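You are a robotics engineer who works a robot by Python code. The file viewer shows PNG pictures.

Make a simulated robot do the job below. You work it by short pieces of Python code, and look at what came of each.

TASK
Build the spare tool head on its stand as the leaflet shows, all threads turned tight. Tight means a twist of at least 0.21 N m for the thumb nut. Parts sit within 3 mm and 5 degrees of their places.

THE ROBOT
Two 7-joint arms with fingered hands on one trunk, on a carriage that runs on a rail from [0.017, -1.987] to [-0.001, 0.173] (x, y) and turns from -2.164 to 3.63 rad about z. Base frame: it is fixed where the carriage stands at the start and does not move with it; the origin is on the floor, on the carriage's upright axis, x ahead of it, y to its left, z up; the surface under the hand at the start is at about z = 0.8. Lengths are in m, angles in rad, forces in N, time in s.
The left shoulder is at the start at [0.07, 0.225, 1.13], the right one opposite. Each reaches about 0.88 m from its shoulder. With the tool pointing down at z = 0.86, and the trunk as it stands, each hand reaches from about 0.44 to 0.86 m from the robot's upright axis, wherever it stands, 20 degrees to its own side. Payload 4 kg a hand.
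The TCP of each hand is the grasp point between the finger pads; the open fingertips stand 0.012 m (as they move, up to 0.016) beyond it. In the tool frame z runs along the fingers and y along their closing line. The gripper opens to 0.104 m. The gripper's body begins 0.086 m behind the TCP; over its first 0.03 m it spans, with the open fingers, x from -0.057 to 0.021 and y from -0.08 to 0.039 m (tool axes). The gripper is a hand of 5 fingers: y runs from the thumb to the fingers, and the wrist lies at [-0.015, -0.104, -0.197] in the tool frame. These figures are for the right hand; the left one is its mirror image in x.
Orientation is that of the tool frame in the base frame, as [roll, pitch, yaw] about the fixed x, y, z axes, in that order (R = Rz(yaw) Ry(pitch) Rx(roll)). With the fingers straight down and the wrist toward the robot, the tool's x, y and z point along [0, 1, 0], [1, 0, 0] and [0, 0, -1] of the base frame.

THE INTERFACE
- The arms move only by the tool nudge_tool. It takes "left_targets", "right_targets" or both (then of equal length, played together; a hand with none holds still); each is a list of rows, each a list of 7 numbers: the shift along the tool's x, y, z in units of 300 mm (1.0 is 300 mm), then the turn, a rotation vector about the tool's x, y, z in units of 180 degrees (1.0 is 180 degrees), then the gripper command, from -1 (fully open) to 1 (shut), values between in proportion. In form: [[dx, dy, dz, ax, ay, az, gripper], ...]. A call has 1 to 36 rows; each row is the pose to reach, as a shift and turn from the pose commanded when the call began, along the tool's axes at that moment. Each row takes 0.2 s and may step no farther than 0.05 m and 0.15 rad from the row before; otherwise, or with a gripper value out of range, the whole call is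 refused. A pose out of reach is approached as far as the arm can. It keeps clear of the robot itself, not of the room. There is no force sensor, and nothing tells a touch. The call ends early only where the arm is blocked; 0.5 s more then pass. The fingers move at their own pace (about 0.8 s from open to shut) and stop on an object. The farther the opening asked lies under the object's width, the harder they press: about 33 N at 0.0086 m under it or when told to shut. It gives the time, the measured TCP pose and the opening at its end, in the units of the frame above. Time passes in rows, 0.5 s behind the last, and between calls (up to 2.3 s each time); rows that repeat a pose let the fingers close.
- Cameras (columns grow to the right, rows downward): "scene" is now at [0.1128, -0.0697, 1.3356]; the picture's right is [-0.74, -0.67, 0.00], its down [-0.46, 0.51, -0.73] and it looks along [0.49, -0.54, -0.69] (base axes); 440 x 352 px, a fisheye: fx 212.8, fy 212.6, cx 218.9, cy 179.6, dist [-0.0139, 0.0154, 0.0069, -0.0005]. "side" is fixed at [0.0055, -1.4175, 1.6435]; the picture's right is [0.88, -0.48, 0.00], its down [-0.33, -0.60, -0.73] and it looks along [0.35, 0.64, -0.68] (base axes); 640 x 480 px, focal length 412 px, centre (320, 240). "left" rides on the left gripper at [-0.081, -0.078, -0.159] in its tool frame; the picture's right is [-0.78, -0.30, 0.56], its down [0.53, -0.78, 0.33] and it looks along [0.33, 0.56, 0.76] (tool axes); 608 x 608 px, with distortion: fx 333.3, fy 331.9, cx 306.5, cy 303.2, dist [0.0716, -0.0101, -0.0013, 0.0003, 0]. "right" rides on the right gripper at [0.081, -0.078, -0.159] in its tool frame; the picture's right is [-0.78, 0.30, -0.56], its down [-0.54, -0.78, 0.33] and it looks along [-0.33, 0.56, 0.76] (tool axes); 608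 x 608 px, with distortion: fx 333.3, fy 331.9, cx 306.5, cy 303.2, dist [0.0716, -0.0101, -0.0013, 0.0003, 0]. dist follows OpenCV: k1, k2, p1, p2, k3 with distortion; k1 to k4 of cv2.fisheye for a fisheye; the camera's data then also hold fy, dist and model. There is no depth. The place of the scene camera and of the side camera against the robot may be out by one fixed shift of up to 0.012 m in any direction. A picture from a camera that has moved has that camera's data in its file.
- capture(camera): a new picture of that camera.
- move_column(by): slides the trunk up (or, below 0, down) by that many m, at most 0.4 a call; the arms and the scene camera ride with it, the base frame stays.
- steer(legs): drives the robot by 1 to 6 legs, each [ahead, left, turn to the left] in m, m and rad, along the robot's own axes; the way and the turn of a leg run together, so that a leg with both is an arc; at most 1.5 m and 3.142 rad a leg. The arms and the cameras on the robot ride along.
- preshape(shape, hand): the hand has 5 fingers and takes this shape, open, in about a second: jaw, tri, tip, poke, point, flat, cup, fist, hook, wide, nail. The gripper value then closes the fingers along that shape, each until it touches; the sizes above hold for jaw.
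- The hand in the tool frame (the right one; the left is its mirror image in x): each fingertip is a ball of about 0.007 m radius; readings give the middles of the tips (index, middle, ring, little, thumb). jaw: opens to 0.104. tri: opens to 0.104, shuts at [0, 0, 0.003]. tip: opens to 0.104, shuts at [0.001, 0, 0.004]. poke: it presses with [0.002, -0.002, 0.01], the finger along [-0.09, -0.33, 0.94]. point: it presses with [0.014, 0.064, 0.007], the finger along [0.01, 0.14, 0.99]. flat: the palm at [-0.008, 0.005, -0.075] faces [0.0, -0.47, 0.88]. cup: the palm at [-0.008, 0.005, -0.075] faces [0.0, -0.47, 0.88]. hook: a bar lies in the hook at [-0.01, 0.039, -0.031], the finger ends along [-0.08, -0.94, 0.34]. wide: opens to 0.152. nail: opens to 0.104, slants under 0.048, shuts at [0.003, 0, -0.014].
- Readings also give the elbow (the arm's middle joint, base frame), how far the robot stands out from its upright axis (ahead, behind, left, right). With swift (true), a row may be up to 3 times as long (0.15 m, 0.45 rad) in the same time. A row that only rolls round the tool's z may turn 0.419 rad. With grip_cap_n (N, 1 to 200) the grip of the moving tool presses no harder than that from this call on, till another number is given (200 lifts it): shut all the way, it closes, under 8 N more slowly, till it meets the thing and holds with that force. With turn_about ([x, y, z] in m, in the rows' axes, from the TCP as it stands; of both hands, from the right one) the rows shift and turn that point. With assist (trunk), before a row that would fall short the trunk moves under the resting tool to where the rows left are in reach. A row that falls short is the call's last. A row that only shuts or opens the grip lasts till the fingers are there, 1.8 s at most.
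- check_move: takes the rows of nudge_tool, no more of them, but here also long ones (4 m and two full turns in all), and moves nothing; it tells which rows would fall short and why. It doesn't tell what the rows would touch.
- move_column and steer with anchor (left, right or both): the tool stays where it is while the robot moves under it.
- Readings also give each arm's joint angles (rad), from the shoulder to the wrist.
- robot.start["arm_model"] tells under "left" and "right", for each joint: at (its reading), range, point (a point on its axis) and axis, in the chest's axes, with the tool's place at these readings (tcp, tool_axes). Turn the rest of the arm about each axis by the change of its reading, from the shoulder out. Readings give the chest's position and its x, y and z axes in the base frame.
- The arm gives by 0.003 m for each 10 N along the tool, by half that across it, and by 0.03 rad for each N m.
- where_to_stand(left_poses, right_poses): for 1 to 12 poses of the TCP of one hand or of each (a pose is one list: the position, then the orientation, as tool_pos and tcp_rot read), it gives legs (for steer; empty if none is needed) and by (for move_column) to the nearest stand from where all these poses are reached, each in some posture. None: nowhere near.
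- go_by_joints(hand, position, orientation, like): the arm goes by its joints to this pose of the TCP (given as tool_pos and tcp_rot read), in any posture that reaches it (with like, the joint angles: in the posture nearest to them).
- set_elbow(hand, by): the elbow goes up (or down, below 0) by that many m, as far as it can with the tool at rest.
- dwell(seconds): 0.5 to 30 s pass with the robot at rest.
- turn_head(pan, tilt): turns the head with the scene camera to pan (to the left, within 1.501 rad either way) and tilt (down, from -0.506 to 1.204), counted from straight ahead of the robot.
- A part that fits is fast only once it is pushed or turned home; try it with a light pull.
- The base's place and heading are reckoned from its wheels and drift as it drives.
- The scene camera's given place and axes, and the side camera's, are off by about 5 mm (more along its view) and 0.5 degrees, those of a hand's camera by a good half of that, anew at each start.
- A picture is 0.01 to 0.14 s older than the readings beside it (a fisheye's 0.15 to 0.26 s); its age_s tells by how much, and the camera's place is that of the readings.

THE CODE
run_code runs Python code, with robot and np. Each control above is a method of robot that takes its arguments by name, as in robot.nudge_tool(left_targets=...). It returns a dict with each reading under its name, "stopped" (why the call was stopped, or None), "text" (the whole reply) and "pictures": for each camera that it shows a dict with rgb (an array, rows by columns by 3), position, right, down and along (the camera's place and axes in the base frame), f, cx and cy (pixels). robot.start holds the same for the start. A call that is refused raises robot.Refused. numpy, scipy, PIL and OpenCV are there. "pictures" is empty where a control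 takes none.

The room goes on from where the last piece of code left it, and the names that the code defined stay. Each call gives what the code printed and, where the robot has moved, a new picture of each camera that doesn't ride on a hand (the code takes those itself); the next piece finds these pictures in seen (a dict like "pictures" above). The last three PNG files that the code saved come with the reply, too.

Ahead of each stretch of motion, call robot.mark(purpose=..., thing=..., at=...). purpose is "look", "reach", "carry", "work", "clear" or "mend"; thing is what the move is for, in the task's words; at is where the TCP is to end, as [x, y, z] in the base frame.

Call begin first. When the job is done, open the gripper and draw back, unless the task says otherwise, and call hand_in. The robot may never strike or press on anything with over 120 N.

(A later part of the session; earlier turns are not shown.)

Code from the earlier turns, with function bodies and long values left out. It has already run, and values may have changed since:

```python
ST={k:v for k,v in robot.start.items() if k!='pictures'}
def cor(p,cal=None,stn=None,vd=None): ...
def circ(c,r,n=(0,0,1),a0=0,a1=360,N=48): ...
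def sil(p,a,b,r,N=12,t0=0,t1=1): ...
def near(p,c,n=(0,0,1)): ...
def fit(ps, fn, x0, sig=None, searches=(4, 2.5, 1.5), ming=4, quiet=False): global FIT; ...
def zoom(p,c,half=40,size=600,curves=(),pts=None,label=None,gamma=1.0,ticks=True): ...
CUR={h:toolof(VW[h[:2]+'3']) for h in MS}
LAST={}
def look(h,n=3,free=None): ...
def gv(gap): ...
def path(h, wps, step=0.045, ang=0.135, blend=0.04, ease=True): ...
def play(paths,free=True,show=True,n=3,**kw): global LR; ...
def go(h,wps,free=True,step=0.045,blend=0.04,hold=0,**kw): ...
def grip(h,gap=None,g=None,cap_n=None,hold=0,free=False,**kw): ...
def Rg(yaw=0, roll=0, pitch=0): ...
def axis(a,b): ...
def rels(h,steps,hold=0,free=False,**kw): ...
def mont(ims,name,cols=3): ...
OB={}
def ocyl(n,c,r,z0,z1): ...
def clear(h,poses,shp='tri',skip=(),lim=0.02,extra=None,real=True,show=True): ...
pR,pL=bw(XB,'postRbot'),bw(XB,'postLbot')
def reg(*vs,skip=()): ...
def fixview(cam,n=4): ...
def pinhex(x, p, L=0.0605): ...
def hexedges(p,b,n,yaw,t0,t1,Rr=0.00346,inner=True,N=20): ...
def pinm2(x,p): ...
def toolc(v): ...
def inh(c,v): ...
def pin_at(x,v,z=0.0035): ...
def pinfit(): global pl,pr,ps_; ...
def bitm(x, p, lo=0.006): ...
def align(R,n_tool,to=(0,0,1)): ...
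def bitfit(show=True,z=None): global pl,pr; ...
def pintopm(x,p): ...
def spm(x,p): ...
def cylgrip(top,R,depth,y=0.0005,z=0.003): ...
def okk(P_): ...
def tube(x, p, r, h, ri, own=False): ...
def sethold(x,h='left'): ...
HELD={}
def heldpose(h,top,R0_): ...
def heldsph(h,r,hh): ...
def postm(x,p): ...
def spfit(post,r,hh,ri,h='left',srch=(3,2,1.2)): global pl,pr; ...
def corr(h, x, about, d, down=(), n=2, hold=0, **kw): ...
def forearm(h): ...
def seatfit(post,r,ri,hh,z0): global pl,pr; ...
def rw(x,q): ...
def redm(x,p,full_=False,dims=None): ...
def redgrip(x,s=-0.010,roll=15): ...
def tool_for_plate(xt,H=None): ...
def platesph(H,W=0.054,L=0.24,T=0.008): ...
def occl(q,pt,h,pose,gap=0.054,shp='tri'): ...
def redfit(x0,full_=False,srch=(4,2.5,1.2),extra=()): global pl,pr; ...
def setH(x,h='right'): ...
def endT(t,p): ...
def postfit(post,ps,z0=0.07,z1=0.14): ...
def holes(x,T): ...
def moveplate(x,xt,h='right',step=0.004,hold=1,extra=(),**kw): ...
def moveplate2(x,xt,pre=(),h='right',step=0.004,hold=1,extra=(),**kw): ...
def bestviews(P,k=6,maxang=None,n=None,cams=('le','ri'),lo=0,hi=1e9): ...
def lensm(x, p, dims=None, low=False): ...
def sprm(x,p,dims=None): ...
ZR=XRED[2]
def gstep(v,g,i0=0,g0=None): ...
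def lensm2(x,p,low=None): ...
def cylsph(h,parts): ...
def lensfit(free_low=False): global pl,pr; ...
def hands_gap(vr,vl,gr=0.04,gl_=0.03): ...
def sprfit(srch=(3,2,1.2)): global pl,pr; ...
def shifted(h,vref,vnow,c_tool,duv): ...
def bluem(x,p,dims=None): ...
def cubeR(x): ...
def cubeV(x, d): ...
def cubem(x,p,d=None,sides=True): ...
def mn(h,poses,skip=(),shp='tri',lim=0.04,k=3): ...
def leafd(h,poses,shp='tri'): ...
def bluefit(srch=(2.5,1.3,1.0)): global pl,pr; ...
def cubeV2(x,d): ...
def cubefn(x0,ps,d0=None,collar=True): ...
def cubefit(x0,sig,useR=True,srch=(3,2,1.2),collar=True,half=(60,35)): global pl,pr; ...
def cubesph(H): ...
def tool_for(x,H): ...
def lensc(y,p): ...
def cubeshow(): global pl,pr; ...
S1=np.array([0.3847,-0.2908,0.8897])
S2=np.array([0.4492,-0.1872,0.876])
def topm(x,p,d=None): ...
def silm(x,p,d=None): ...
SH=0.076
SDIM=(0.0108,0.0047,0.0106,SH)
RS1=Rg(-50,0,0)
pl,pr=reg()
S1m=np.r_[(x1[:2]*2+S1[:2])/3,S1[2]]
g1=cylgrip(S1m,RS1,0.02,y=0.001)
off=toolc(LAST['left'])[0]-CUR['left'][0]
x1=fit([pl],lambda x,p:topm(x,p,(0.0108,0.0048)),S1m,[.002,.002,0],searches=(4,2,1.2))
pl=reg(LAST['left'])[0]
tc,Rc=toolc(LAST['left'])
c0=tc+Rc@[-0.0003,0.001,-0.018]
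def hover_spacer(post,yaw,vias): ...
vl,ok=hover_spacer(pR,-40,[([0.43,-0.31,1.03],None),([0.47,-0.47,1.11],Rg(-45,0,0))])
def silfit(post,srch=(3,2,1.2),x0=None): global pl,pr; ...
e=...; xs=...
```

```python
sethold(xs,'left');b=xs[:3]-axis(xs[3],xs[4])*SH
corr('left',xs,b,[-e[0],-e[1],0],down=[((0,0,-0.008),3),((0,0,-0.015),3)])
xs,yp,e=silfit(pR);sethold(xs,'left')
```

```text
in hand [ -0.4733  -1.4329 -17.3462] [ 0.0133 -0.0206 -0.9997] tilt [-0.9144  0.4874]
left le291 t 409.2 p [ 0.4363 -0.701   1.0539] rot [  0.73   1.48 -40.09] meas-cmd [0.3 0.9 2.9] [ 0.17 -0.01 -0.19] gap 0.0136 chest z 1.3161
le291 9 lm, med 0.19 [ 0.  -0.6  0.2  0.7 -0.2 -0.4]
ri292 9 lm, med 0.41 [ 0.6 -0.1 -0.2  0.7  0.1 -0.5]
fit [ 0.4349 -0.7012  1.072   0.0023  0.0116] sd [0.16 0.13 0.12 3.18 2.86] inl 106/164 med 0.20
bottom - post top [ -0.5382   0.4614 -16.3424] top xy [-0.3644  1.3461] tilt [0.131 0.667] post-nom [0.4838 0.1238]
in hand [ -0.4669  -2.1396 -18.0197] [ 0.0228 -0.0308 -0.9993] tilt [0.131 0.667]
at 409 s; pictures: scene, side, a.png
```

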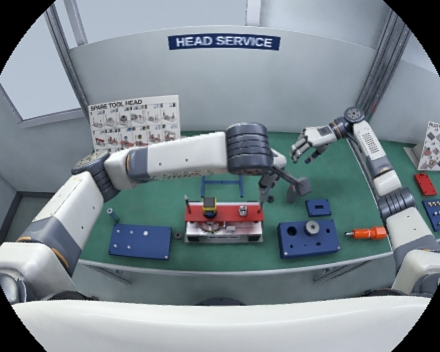

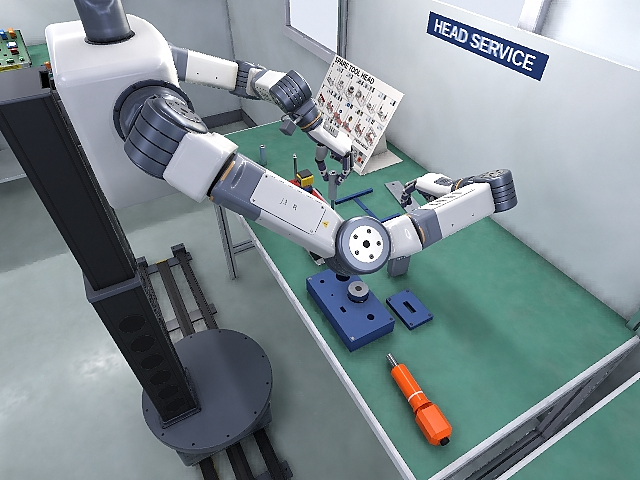

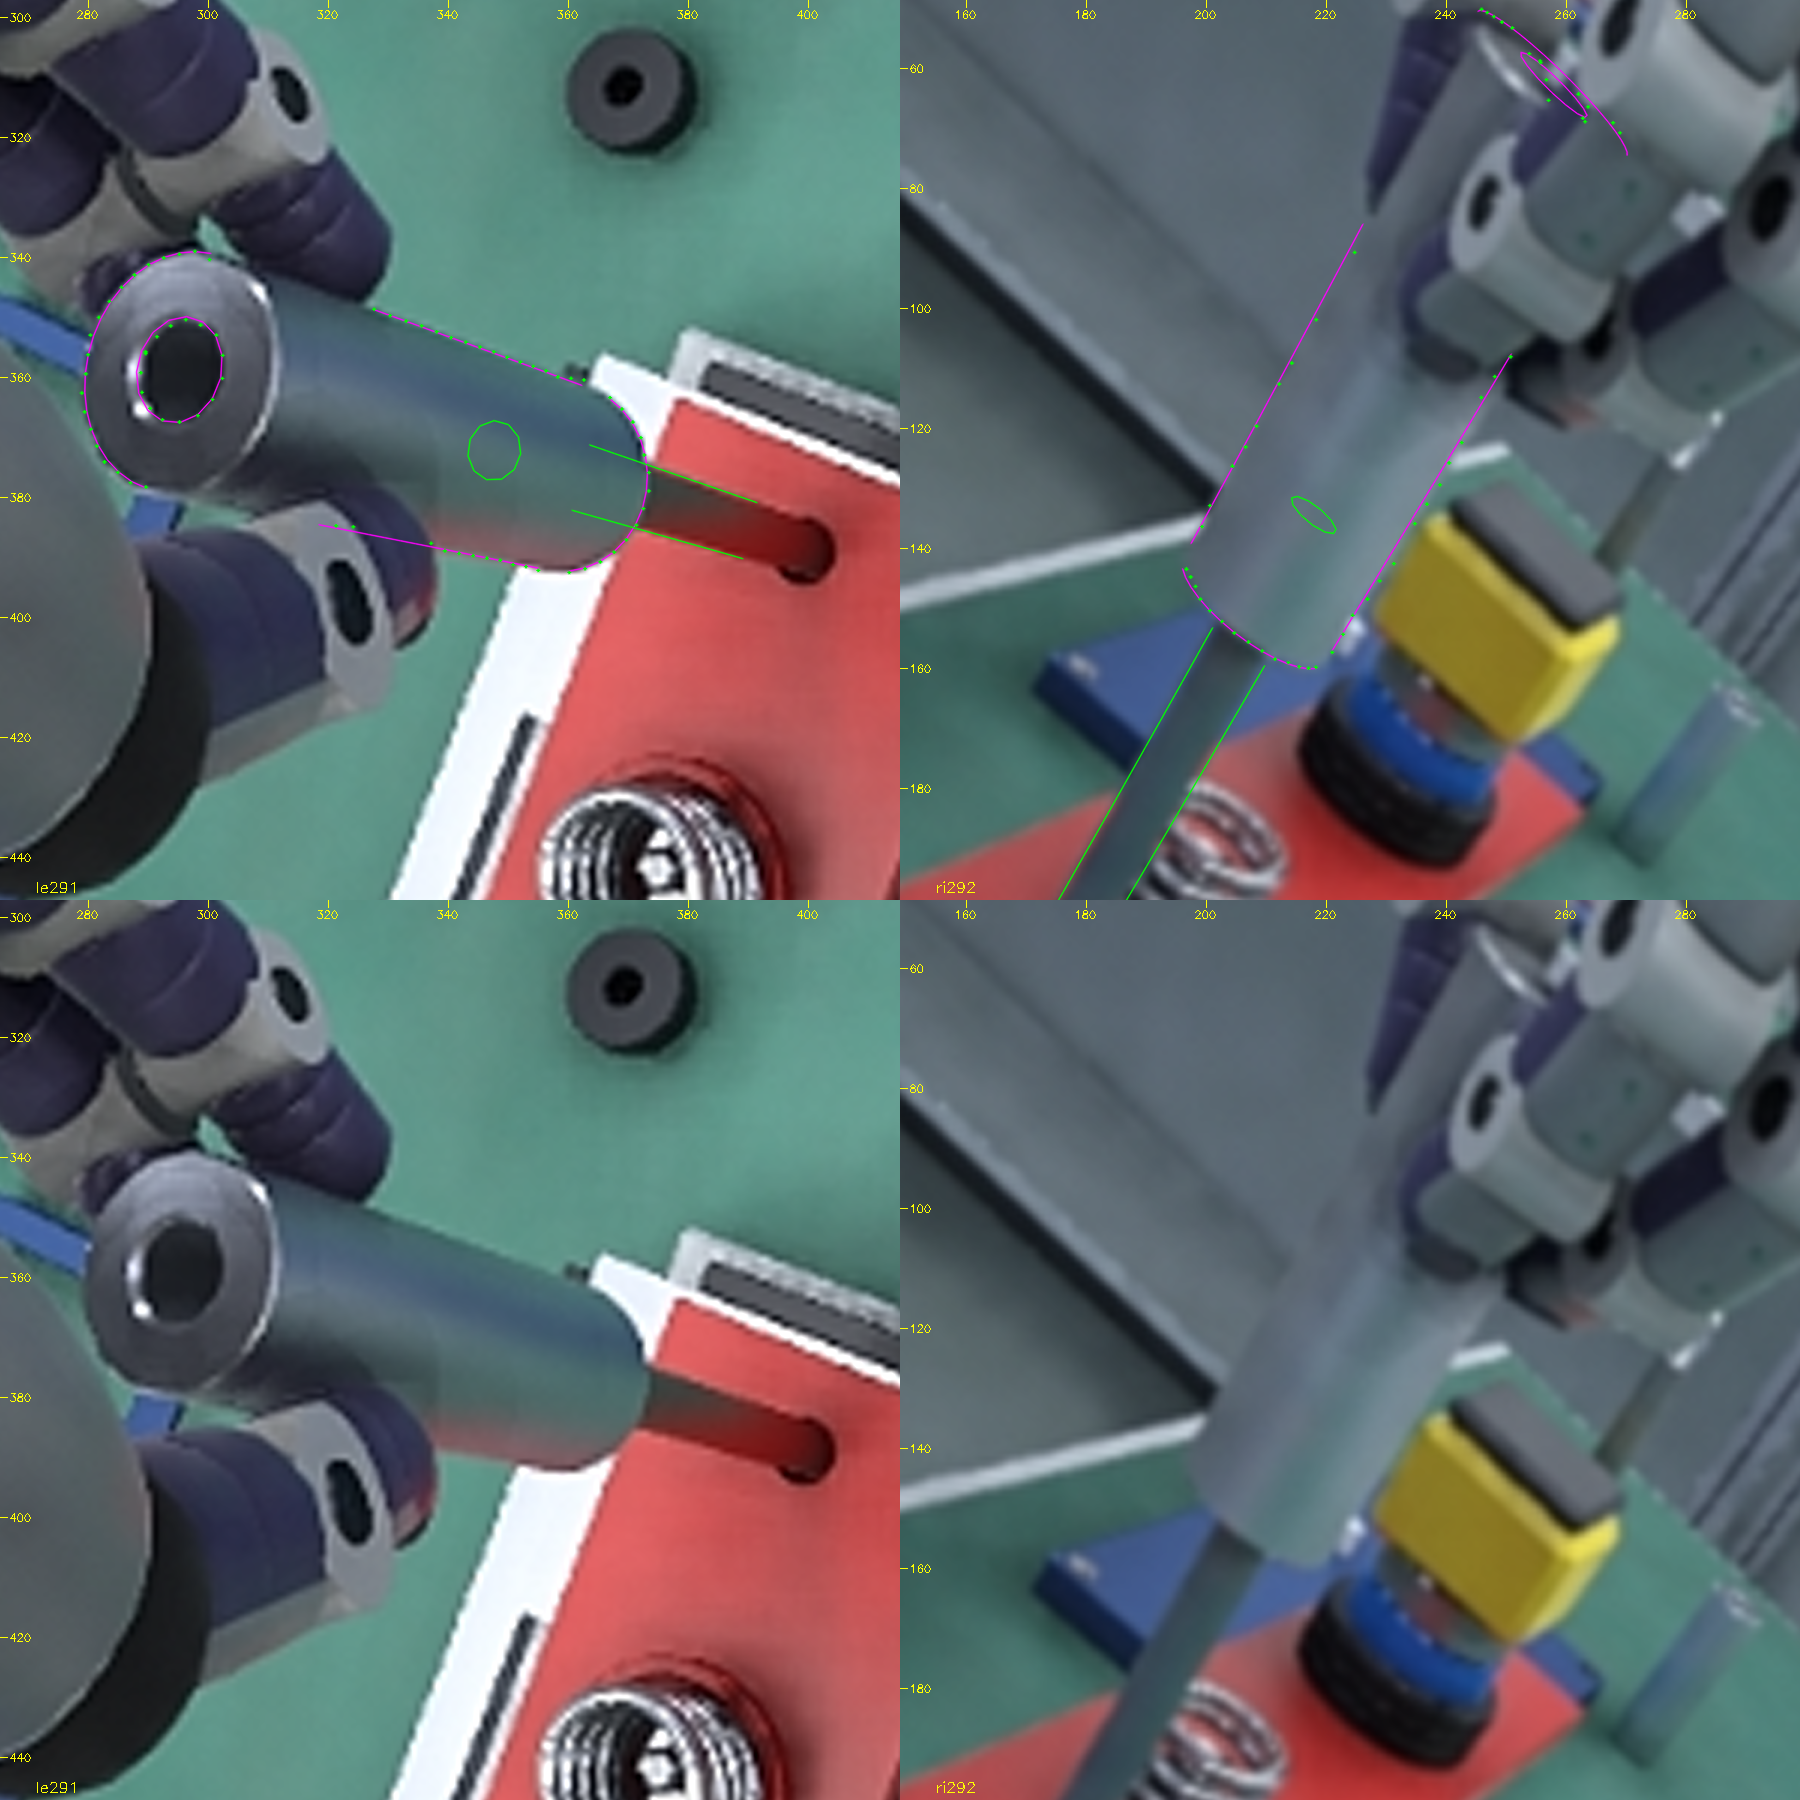

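```python
dz=xs[2]-(ZR+SH)
rels('left',[((0.0003,-0.001,-0.004),1),((0,0,-(dz-0.012)),6),((0,0,-0.008),2)],hold=0)
xs,yp,e=silfit(pR);sethold(xs,'left');print('top above red',(xs[2]-ZR)*1000)
```

```text
left le293 t 411.2 p [ 0.4381 -0.7029  0.9727] rot [  0.81   1.29 -39.96] meas-cmd [1.8 0.1 2.4] [ 0.11 -0.21 -0.07] gap 0.0136 chest z 1.3171
le293 9 lm, med 0.25 [ 0.3 -0.4 -0.1  0.6  0.5  0.2]
ri294 9 lm, med 0.39 [ 0.8 -0.1 -0.3  0.6 -0.1 -0.2]
fit [ 0.4357 -0.703   0.9906 -0.0017  0.0041] sd [0.17 0.14 0.16 3.41 3.12] inl 111/164 med 0.28
bottom - post top [  0.8365  -0.603  -97.6843] top xy [ 0.7095 -0.2886] tilt [-0.0957  0.237 ] post-nom [ 0.1554 -0.0664]
in hand [ -0.863   -2.3598 -17.8185] [ 0.0156 -0.0263 -0.9995] tilt [-0.0957  0.237 ]
top above red 75.33434624059309
at 411 s; pictures: scene, side, a.png
```

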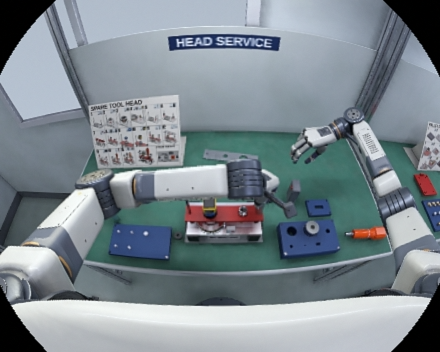

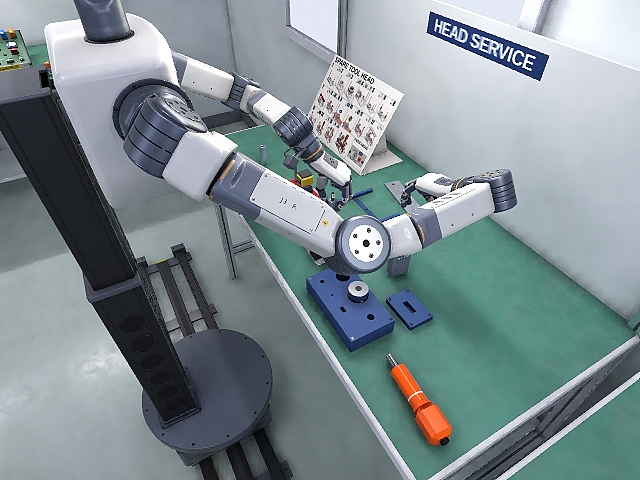

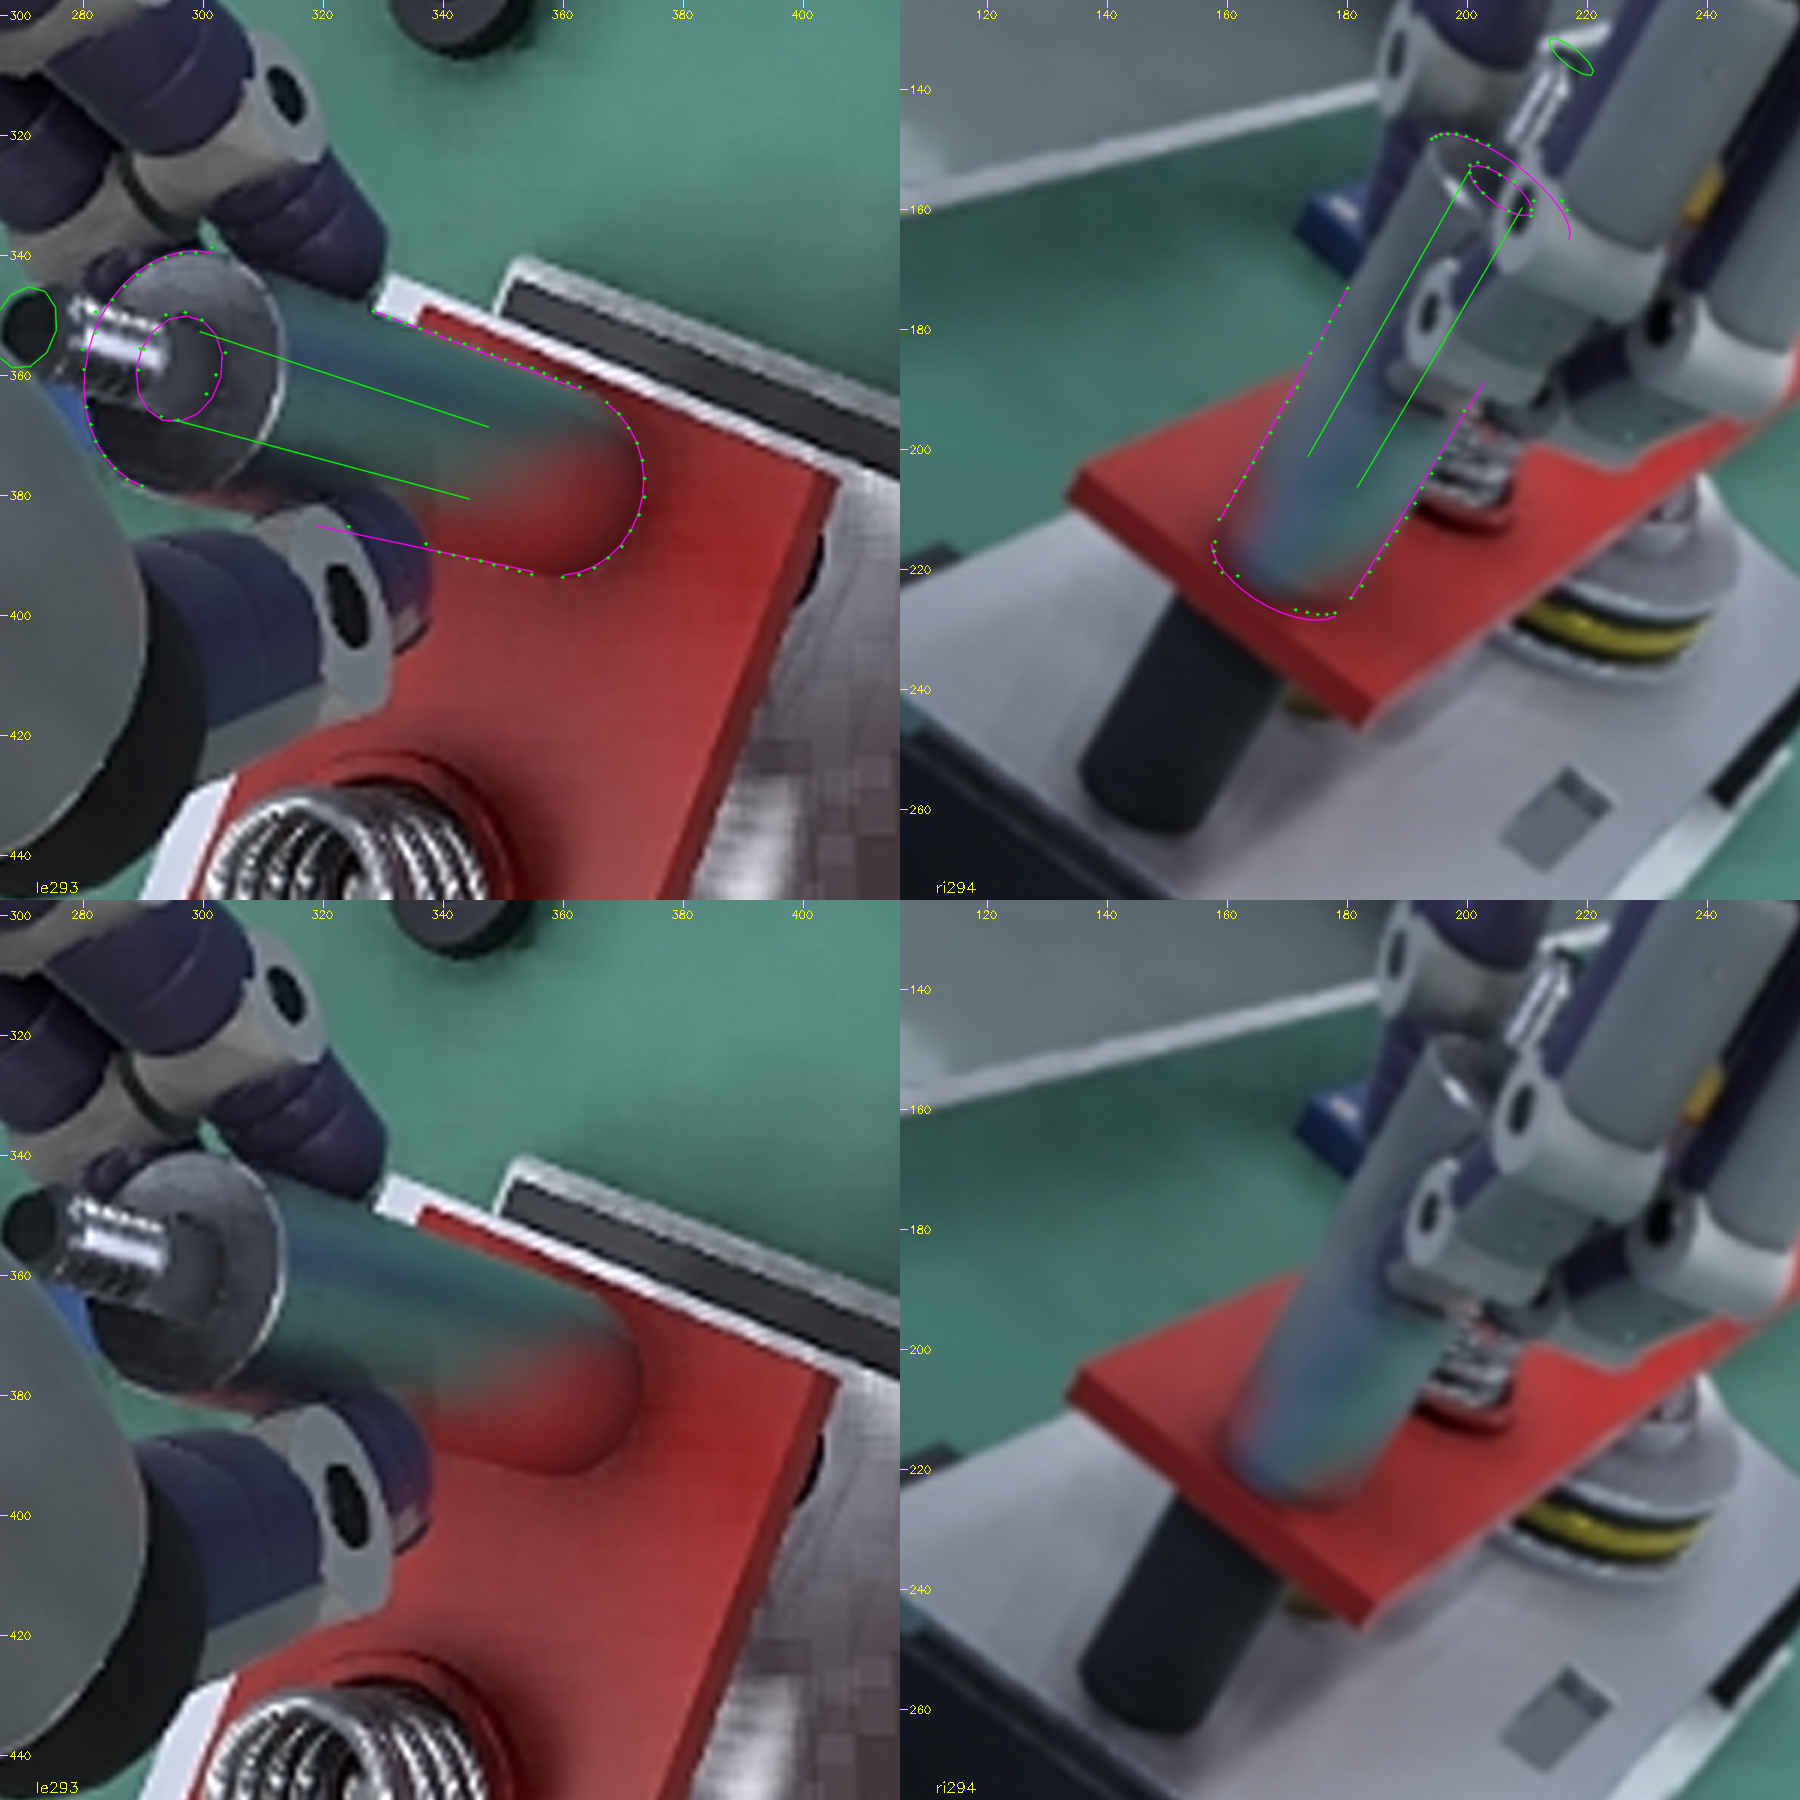

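```python
robot.mark(purpose="clear",thing="silver spacer",at=[0.44,-0.69,1.05])
grip('left',0.038)
SH=0.0755;SDIM=(0.0108,0.0047,0.0106,SH);ocyl('silR',pR,0.0108,ZR,ZR+SH)
if ST['left_finger_gap']>0.033:
    RS2=Rg(-25,0,0);g2=cylgrip(S2,RS2,0.02,y=0.001);p0=CUR['left'][0]
    vl=path('left',[(p0+[-0.001,0.001,0.075],None,None,0.03),(np.array([0.46,-0.52,1.06]),Rg(-35,0,0),None),(np.array([0.46,-0.30,1.02]),Rg(-28,0,0),None),(g2+[0,0,0.075],RS2,None),(g2+[0,0,0.038],RS2,None,0.03)],blend=0.025)
    b=clear('left',vl,real=False,lim=0.03)
    if okk({'left':vl}) and min(v[0] for v in b.values())>0.004:
        robot.mark(purpose="reach",thing="silver spacer",at=[float(a) for a in g2])
        play({'left':vl});look('right');pl,pr=reg()
        x1=fit([pl],lambda x,p:topm(x,p,(0.0108,0.0048)),S2-[0,0,0.0008],[.002,.002,0],searches=(4,2,1.2));tc,Rc=toolc(LAST['left']);print(Rc.T@(x1-tc)*1000)
        mont([zoom(pl,x1-[0,0,0.02],80,800,silm(np.r_[x1,0,0],pl,SDIM)),zoom(pr,np.r_[pR[:2],0.97],70,800,silm(np.r_[pR[:2],ZR+SH,0,0],pr,SDIM))],'a.png',2)
```

```text
left le295 t 412.7 p [ 0.4377 -0.7028  0.9711] rot [  0.73   1.39 -40.09] meas-cmd [1.4 0.1 0.8] [ 0.11 -0.09 -0.2 ] gap 0.0389 chest z 1.317
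 tips [[-0.0087, 0.0258, 0.0037], [0.0082, 0.0263, 0.0036], [0.0251, -0.0068, -0.056], [0.0362, -0.0089, -0.0621], [-0.0001, -0.0264, 0.0026]]
left clear: {'silR': (np.float64(7.3), 'thumb', 0), 'postR': (np.float64(14.1), 'thumb', 0), 'sil2': (np.float64(16.0), 'middle', 16)}
every row is in reach
left le296 t 416.6 p [ 0.4507 -0.1842  0.8972] rot [  0.13   0.4  -25.04] meas-cmd [3.  2.8 0.4] [ 0.35  0.04 -0.12] gap 0.0389 chest z 1.3169
le296 1 lm, med 0.75 [0. 0. 0. 0. 0. 0.]
ri297 9 lm, med 0.35 [ 0.7 -0.2 -0.3  0.7  0.1 -0.6]
fit [ 0.4492 -0.1859  0.8752] sd [0.15 0.12 0.  ] inl 42/48 med 0.28
[-2.2253 -0.5186 21.991 ]
at 417 s; pictures: scene, side, a.png
```

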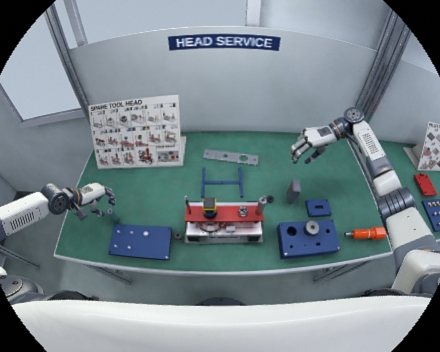

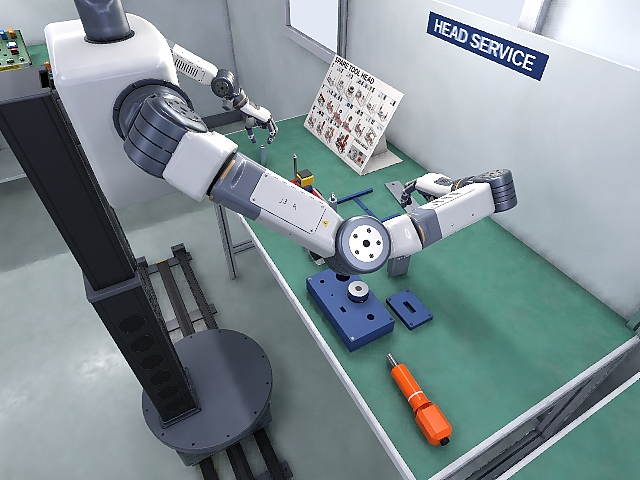

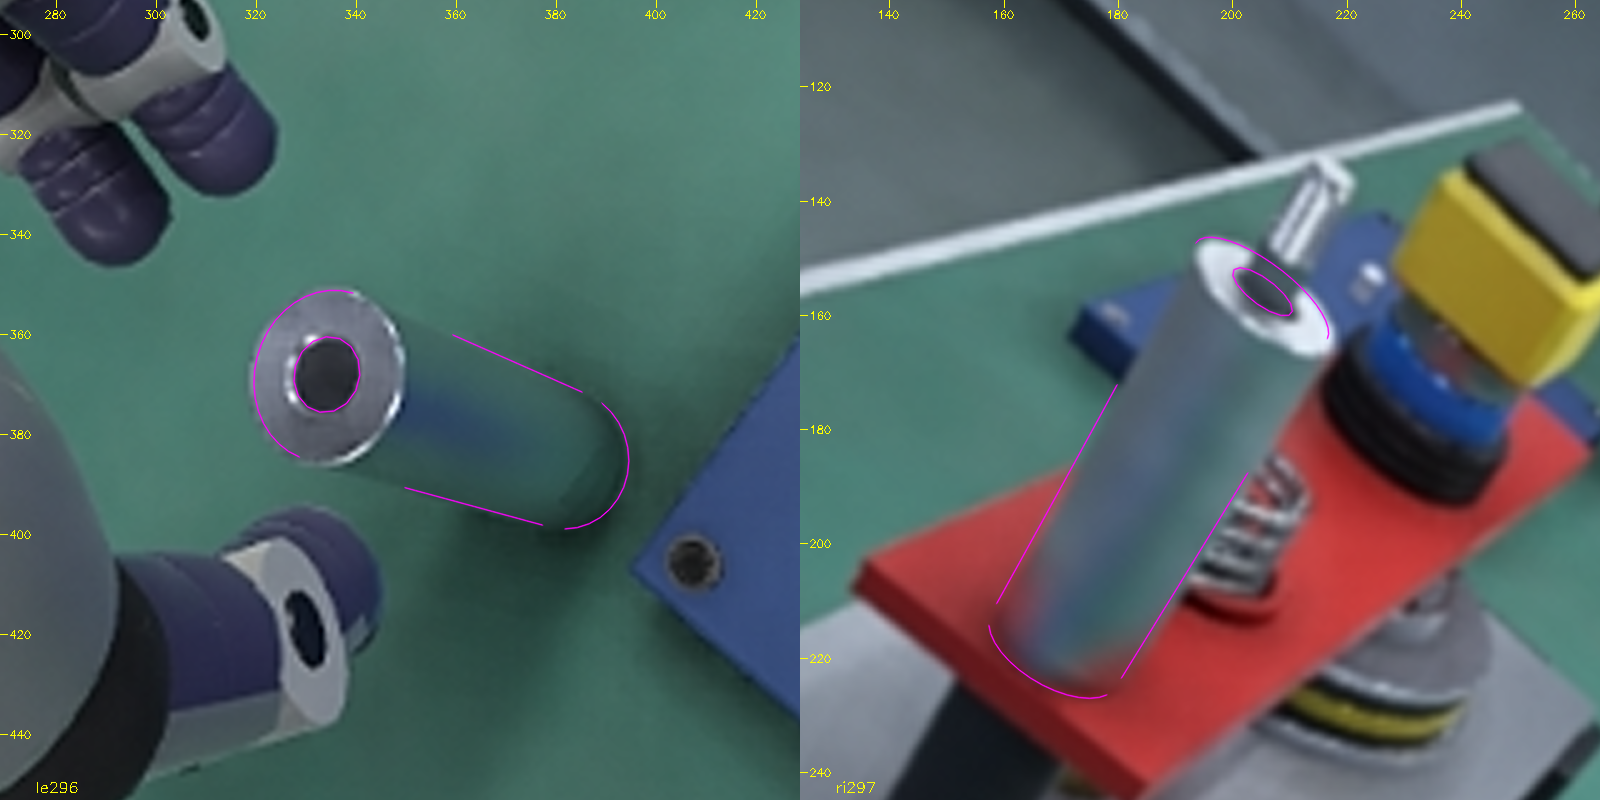

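```python
g2=cylgrip(x1,RS2,0.018,y=0.0005)
go('left',[(g2+[0,0,0.03],RS2,None,0.012),(g2,RS2,None,0.012)],blend=0.004)
pl=cor(LAST['left'])
x1=fit([pl],lambda x,p:topm(x,p,(0.0108,0.0048)),x1,[.002,.002,0],searches=(4,2,1.2));tc,Rc=toolc(LAST['left']);print(Rc.T@(x1-tc)*1000)
mont([zoom(pl,x1-[0,0,0.02],80,800,silm(np.r_[x1,0,0],pl,SDIM))],'a.png',2)
```

```text
left le298 t 418.1 p [ 0.4479 -0.1871  0.8632] rot [ -0.1   -0.23 -25.07] meas-cmd [2.2 1.3 3.4] [ 0.16 -0.13 -0.18] gap 0.0389 chest z 1.3169
fit [ 0.4486 -0.1862  0.8752] sd [0.14 0.12 0.  ] inl 34/48 med 0.27
[  1.1368   0.252  -11.9634]
at 418 s; pictures: scene, side, a.png
```

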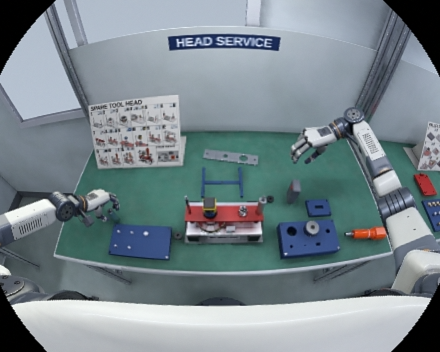

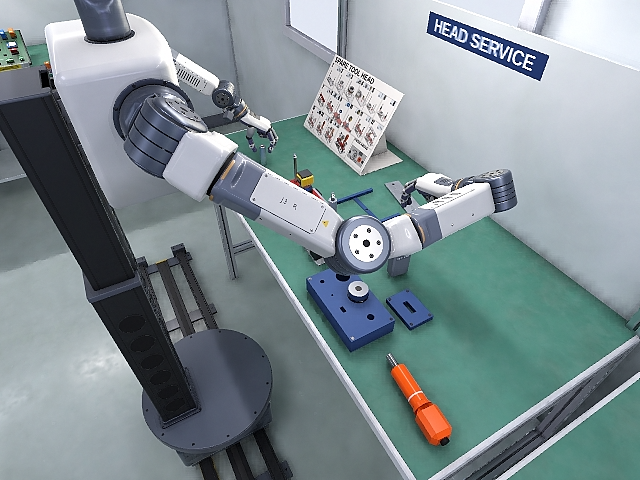

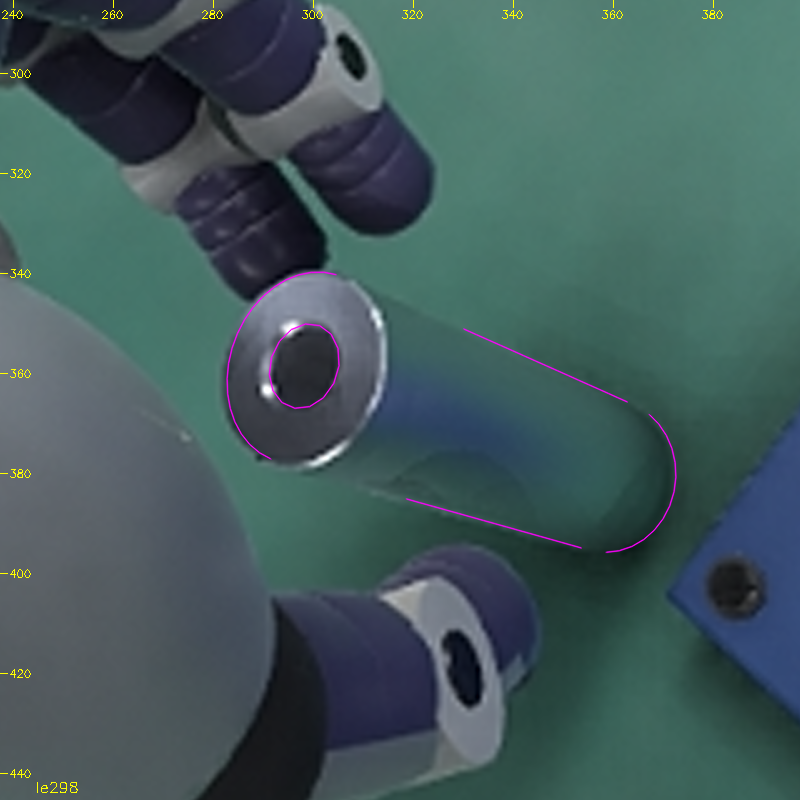

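```python
grip('left',g=1.0,cap_n=12)
pl=cor(LAST['left'])
xs=fit([pl],lambda x,p:silm(x,p,SDIM),[*x1,0,0],[.002,.002,0.0002,0.02,0.02],searches=(4,2,1.2),ming=3);sethold(xs,'left')
a0=zoom(pl,xs[:3]-[0,0,0.03],70,800,silm(xs,pl,SDIM));mont([a0],'b.png')
OB.pop('sil2',None)
if 0.008<ST['left_finger_gap']<0.022:
    c,n=HELD['left'];HELD['left']=(c+[0,-0.0008,0],n)
    p0=CUR['left'][0]
    vl,ok=hover_spacer(pL,-25,[(p0+[0,0,0.06],None),([0.46,-0.30,1.07],Rg(-25,0,0)),([0.44,-0.43,1.105],Rg(-25,0,0))])
    if ok:
        robot.mark(purpose="carry",thing="silver spacer",at=[0.433,-0.49,0.978])
        play({'left':vl});xs,yp,e=silfit(pL)
```

```text
left le299 t 419.7 p [ 0.448  -0.1871  0.8633] rot [ -0.09  -0.25 -25.06] meas-cmd [2.3 1.3 3.5] [ 0.16 -0.15 -0.18] gap 0.0171 chest z 1.3169
 tips [[-0.0085, 0.0125, 0.0035], [0.0087, 0.0148, 0.004], [0.0248, -0.0076, -0.0553], [0.0362, -0.0089, -0.0621], [-0.0005, -0.0199, 0.0028]]
fit [ 0.4476 -0.1862  0.8752 -0.0191 -0.0054] sd [0.33 0.29 0.2  5.46 5.14] inl 33/82 med 0.19
in hand [  0.6861  -0.7061 -11.903 ] [-0.0146 -0.0106 -0.9998] tilt [-1.0927 -0.3075]
left clear: {'peg': (np.float64(4.0), 'held', 0), 'postL': (np.float64(8.1), 'held', 13), 'table': (np.float64(19.5), 'held', 0)}
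14
every row is in reach
left le300 t 422.9 p [ 0.4338 -0.4933  1.0806] rot [ -0.75   0.51 -24.81] meas-cmd [ 2.  -0.4  1.2] [ 0.2  -0.25  0.01] gap 0.0141 chest z 1.3166
le300 12 lm, med 0.19 [-0.2 -0.3  0.2  0.2 -0.6  0. ]
ri301 9 lm, med 0.39 [ 0.8 -0.2 -0.4  0.6  0.1 -0.4]
Traceback (most recent call last):
  File "code231", line 12, in <module>
    play({'left':vl});xs,yp,e=silfit(pL)
                              ~~~~~~^^^^
  File "code226", line 11, in silfit
    x=fit([pl,pr],lambda x,p:silm(x,p,SDIM),[*(tc+Rc@c),n[0]/n[2],n[1]/n[2]] if x0 is None else x0,[.002,.002,.0015,.03,.03],searches=srch,ming=3);E=FIT['E']
  File "code11", line 55, in fit
    r=least_squares(f,x[fr],x_scale=np.minimum(sig[fr],np.maximum(np.abs(x0[fr])*0.01,0.001)));x[fr]=r.x
  File "code11", line 51, in f
    o.append(np.nan_to_num(((proj(p,np.concatenate(fn(xx,p)))-e[0])*e[1]).sum(1)[e[2]]))
                             ~~~~~~~~~~~~~~~~~~~~~~~~~~~~~~~~^~~~~
ValueError: operands could not be broadcast together with shapes (46,2) (82,2)
at 423 s; pictures: scene, side, b.png
```

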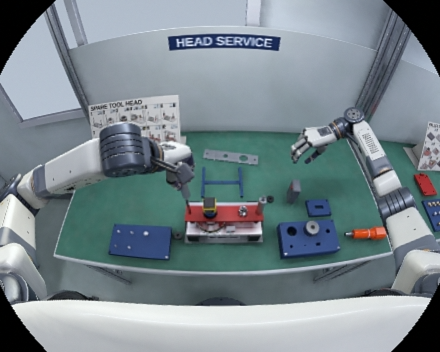

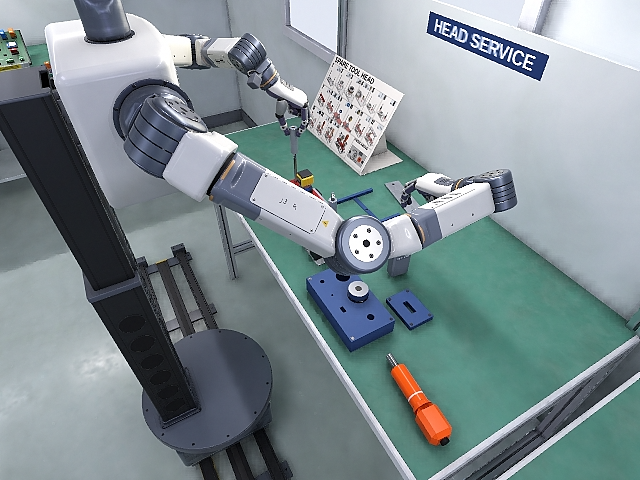

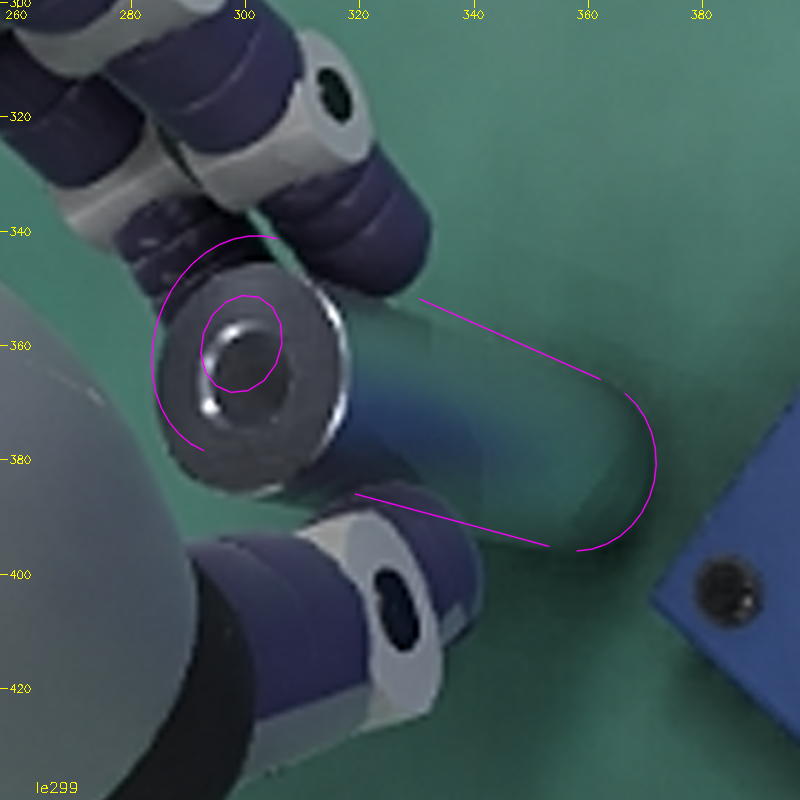

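```python
def silm(x,p,d=None):
    r,ri,rt,h=d if d is not None else x[5:9];c=x[:3];n=axis(x[3],x[4]);a=near(p,c,n)
    o=sil(p,c,c-n*h,r,16,0.35,0.97)+[circ(c-n*h,r,n,a0=a-70,a1=a+70,N=14)]
    if p['cam']=='left': o+=[circ(c,ri,n,N=16),circ(c,rt,n,N=36)]
    return o
tc,Rc=toolc(LAST['left']);top=tc+Rc@[0.0,-0.0042,-0.0119];n=Rc@np.array([-0.015,-0.05,-1]);n/=np.linalg.norm(n)
xs,yp,e=silfit(pL,(4,3,2,1.2),[*top,n[0]/n[2],n[1]/n[2]]);sethold(xs,'left')
```

```text
le300 12 lm, med 0.19 [-0.2 -0.3  0.2  0.2 -0.6  0. ]
ri302 9 lm, med 0.40 [ 0.8 -0.3 -0.4  0.6  0.1 -0.5]
fit [ 0.4318 -0.4917  1.0934 -0.0242  0.01  ] sd [0.22 0.14 0.27 4.51 3.09] inl 106/144 med 0.23
bottom - post top [ 0.0518 -1.9995  5.5832] top xy [-1.7725 -1.248 ] tilt [-1.3849  0.5704] post-nom [ 0.4185 -0.1559]
in hand [  0.2787  -3.1184 -12.6014] [-0.0137 -0.0346 -0.9993] tilt [-1.3849  0.5704]
at 423 s; pictures: a.png
```

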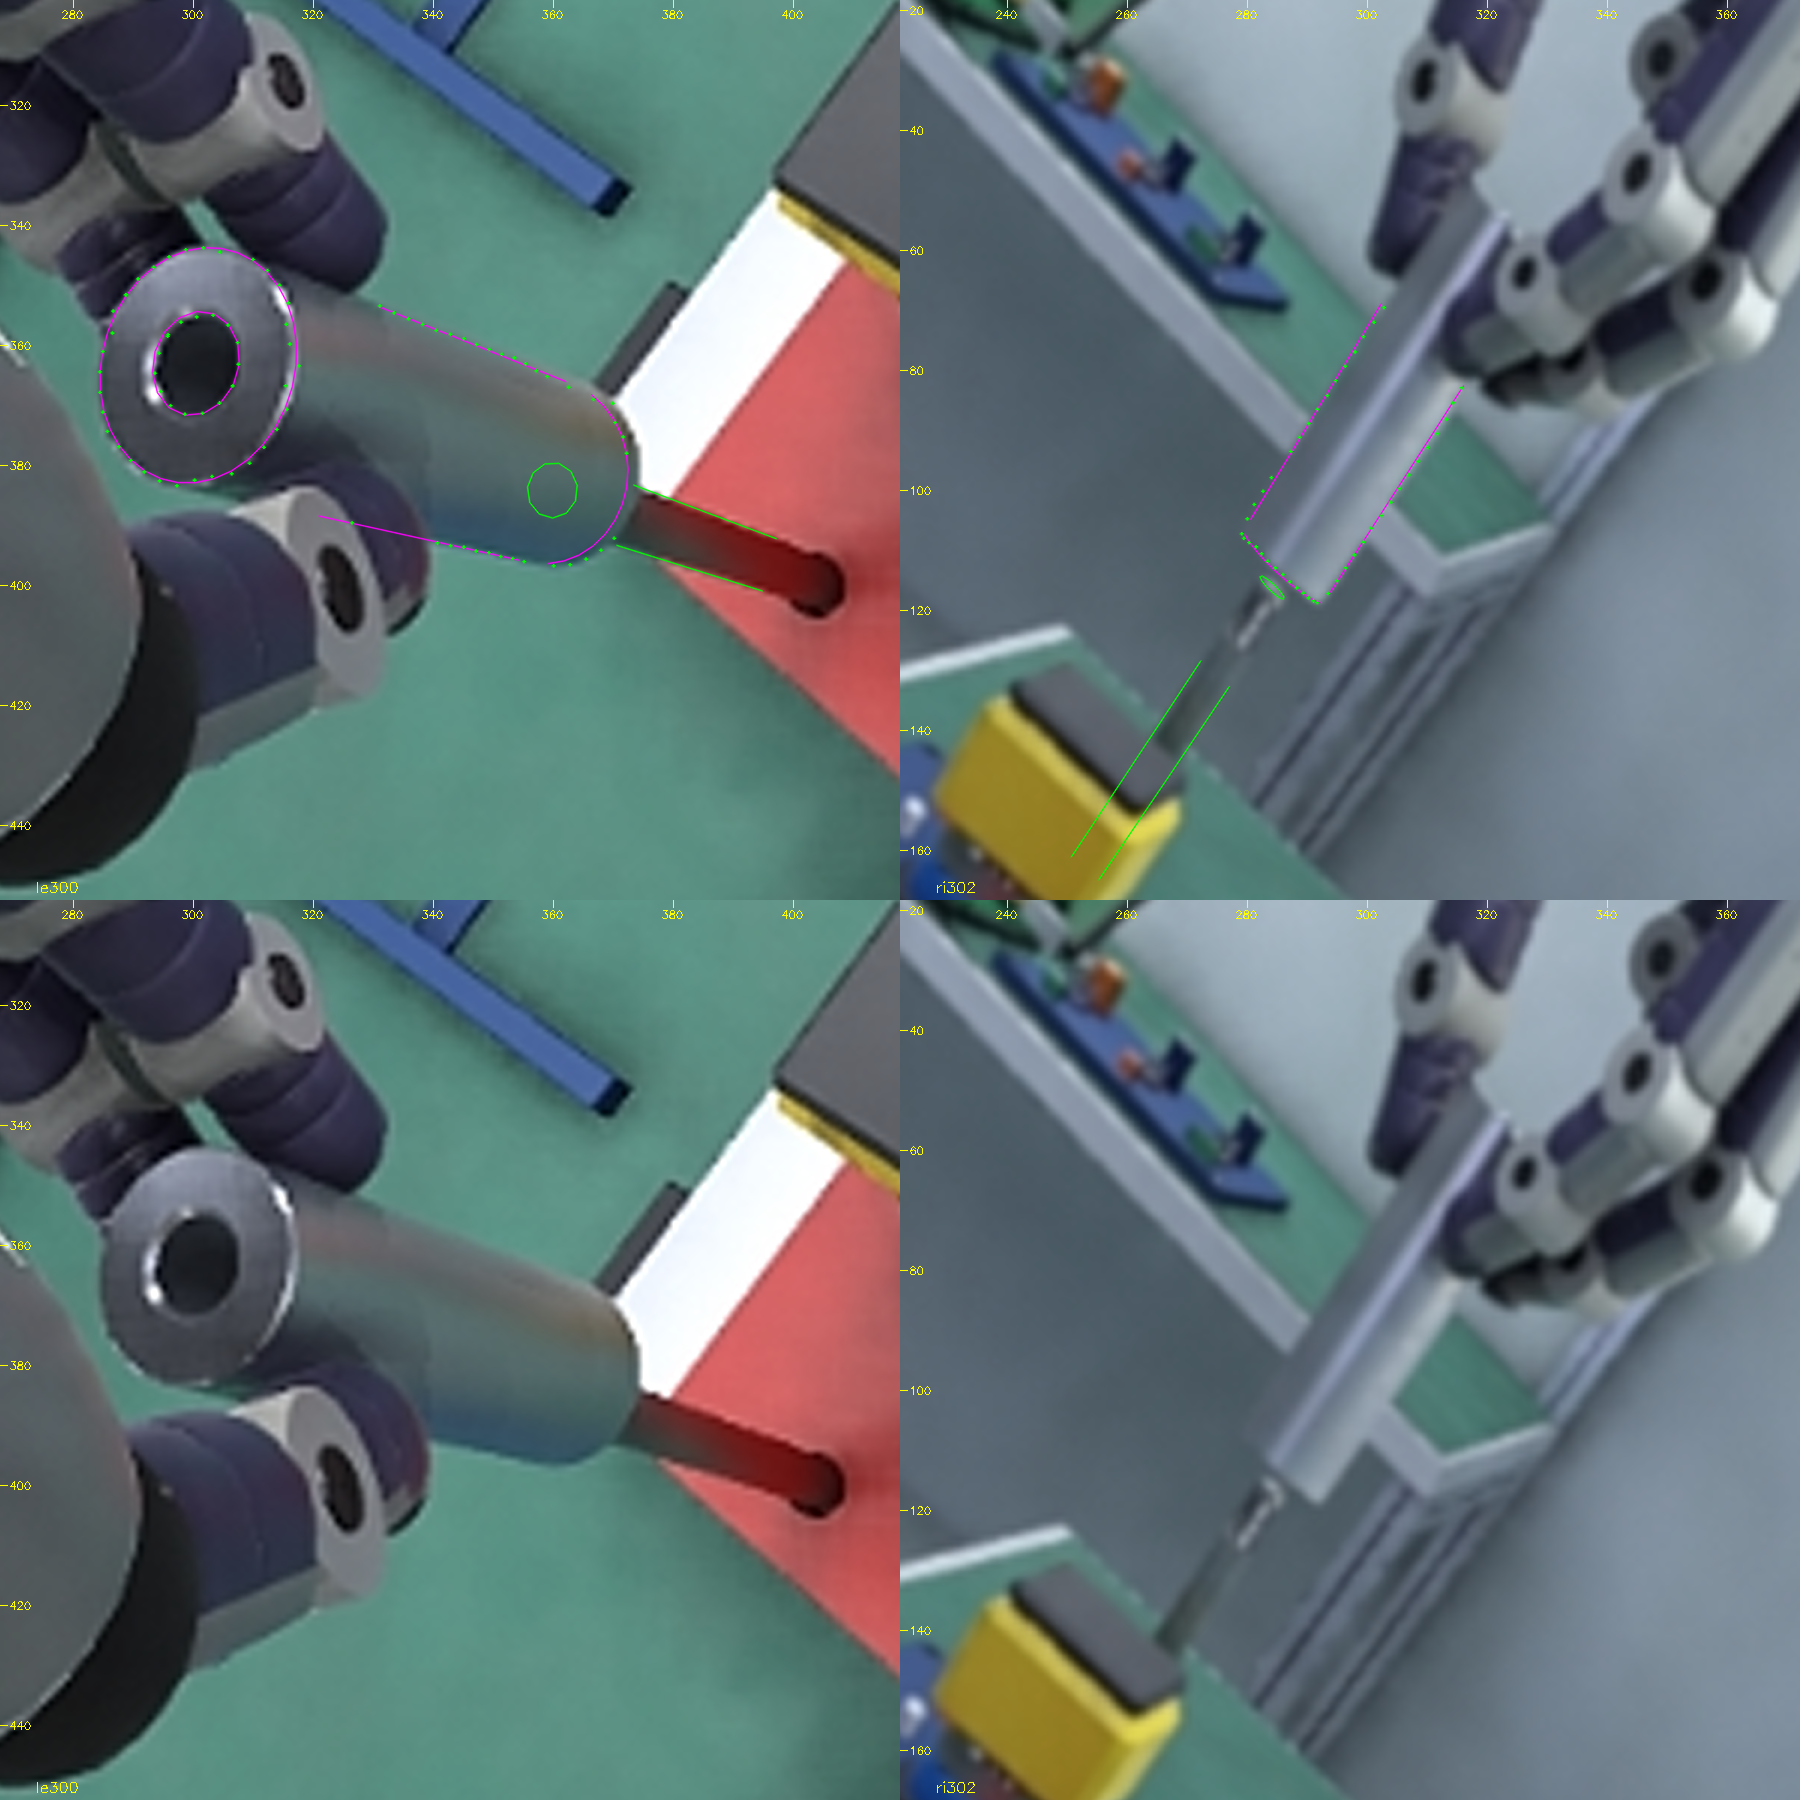

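```python
xs,yp,e=silfit(pL,(1.6,1.2,1.0),xs+[0,0,0,0.003,0.018]);sethold(xs,'left')
```

```text
le300 12 lm, med 0.20 [-0.2 -0.3  0.2  0.2 -0.6  0. ]
ri303 9 lm, med 0.37 [ 0.8 -0.3 -0.4  0.6  0.1 -0.5]
fit [ 0.4316 -0.4917  1.0934 -0.0279  0.0096] sd [0.22 0.14 0.27 4.15 3.  ] inl 110/144 med 0.20
bottom - post top [ 0.238  -1.9892  5.6786] top xy [-1.8653 -1.264 ] tilt [-1.5968  0.5506] post-nom [ 0.3859 -0.1673]
in hand [  0.1972  -3.221  -12.6864] [-0.0156 -0.0378 -0.9992] tilt [-1.5968  0.5506]
at 423 s; pictures: a.png
```

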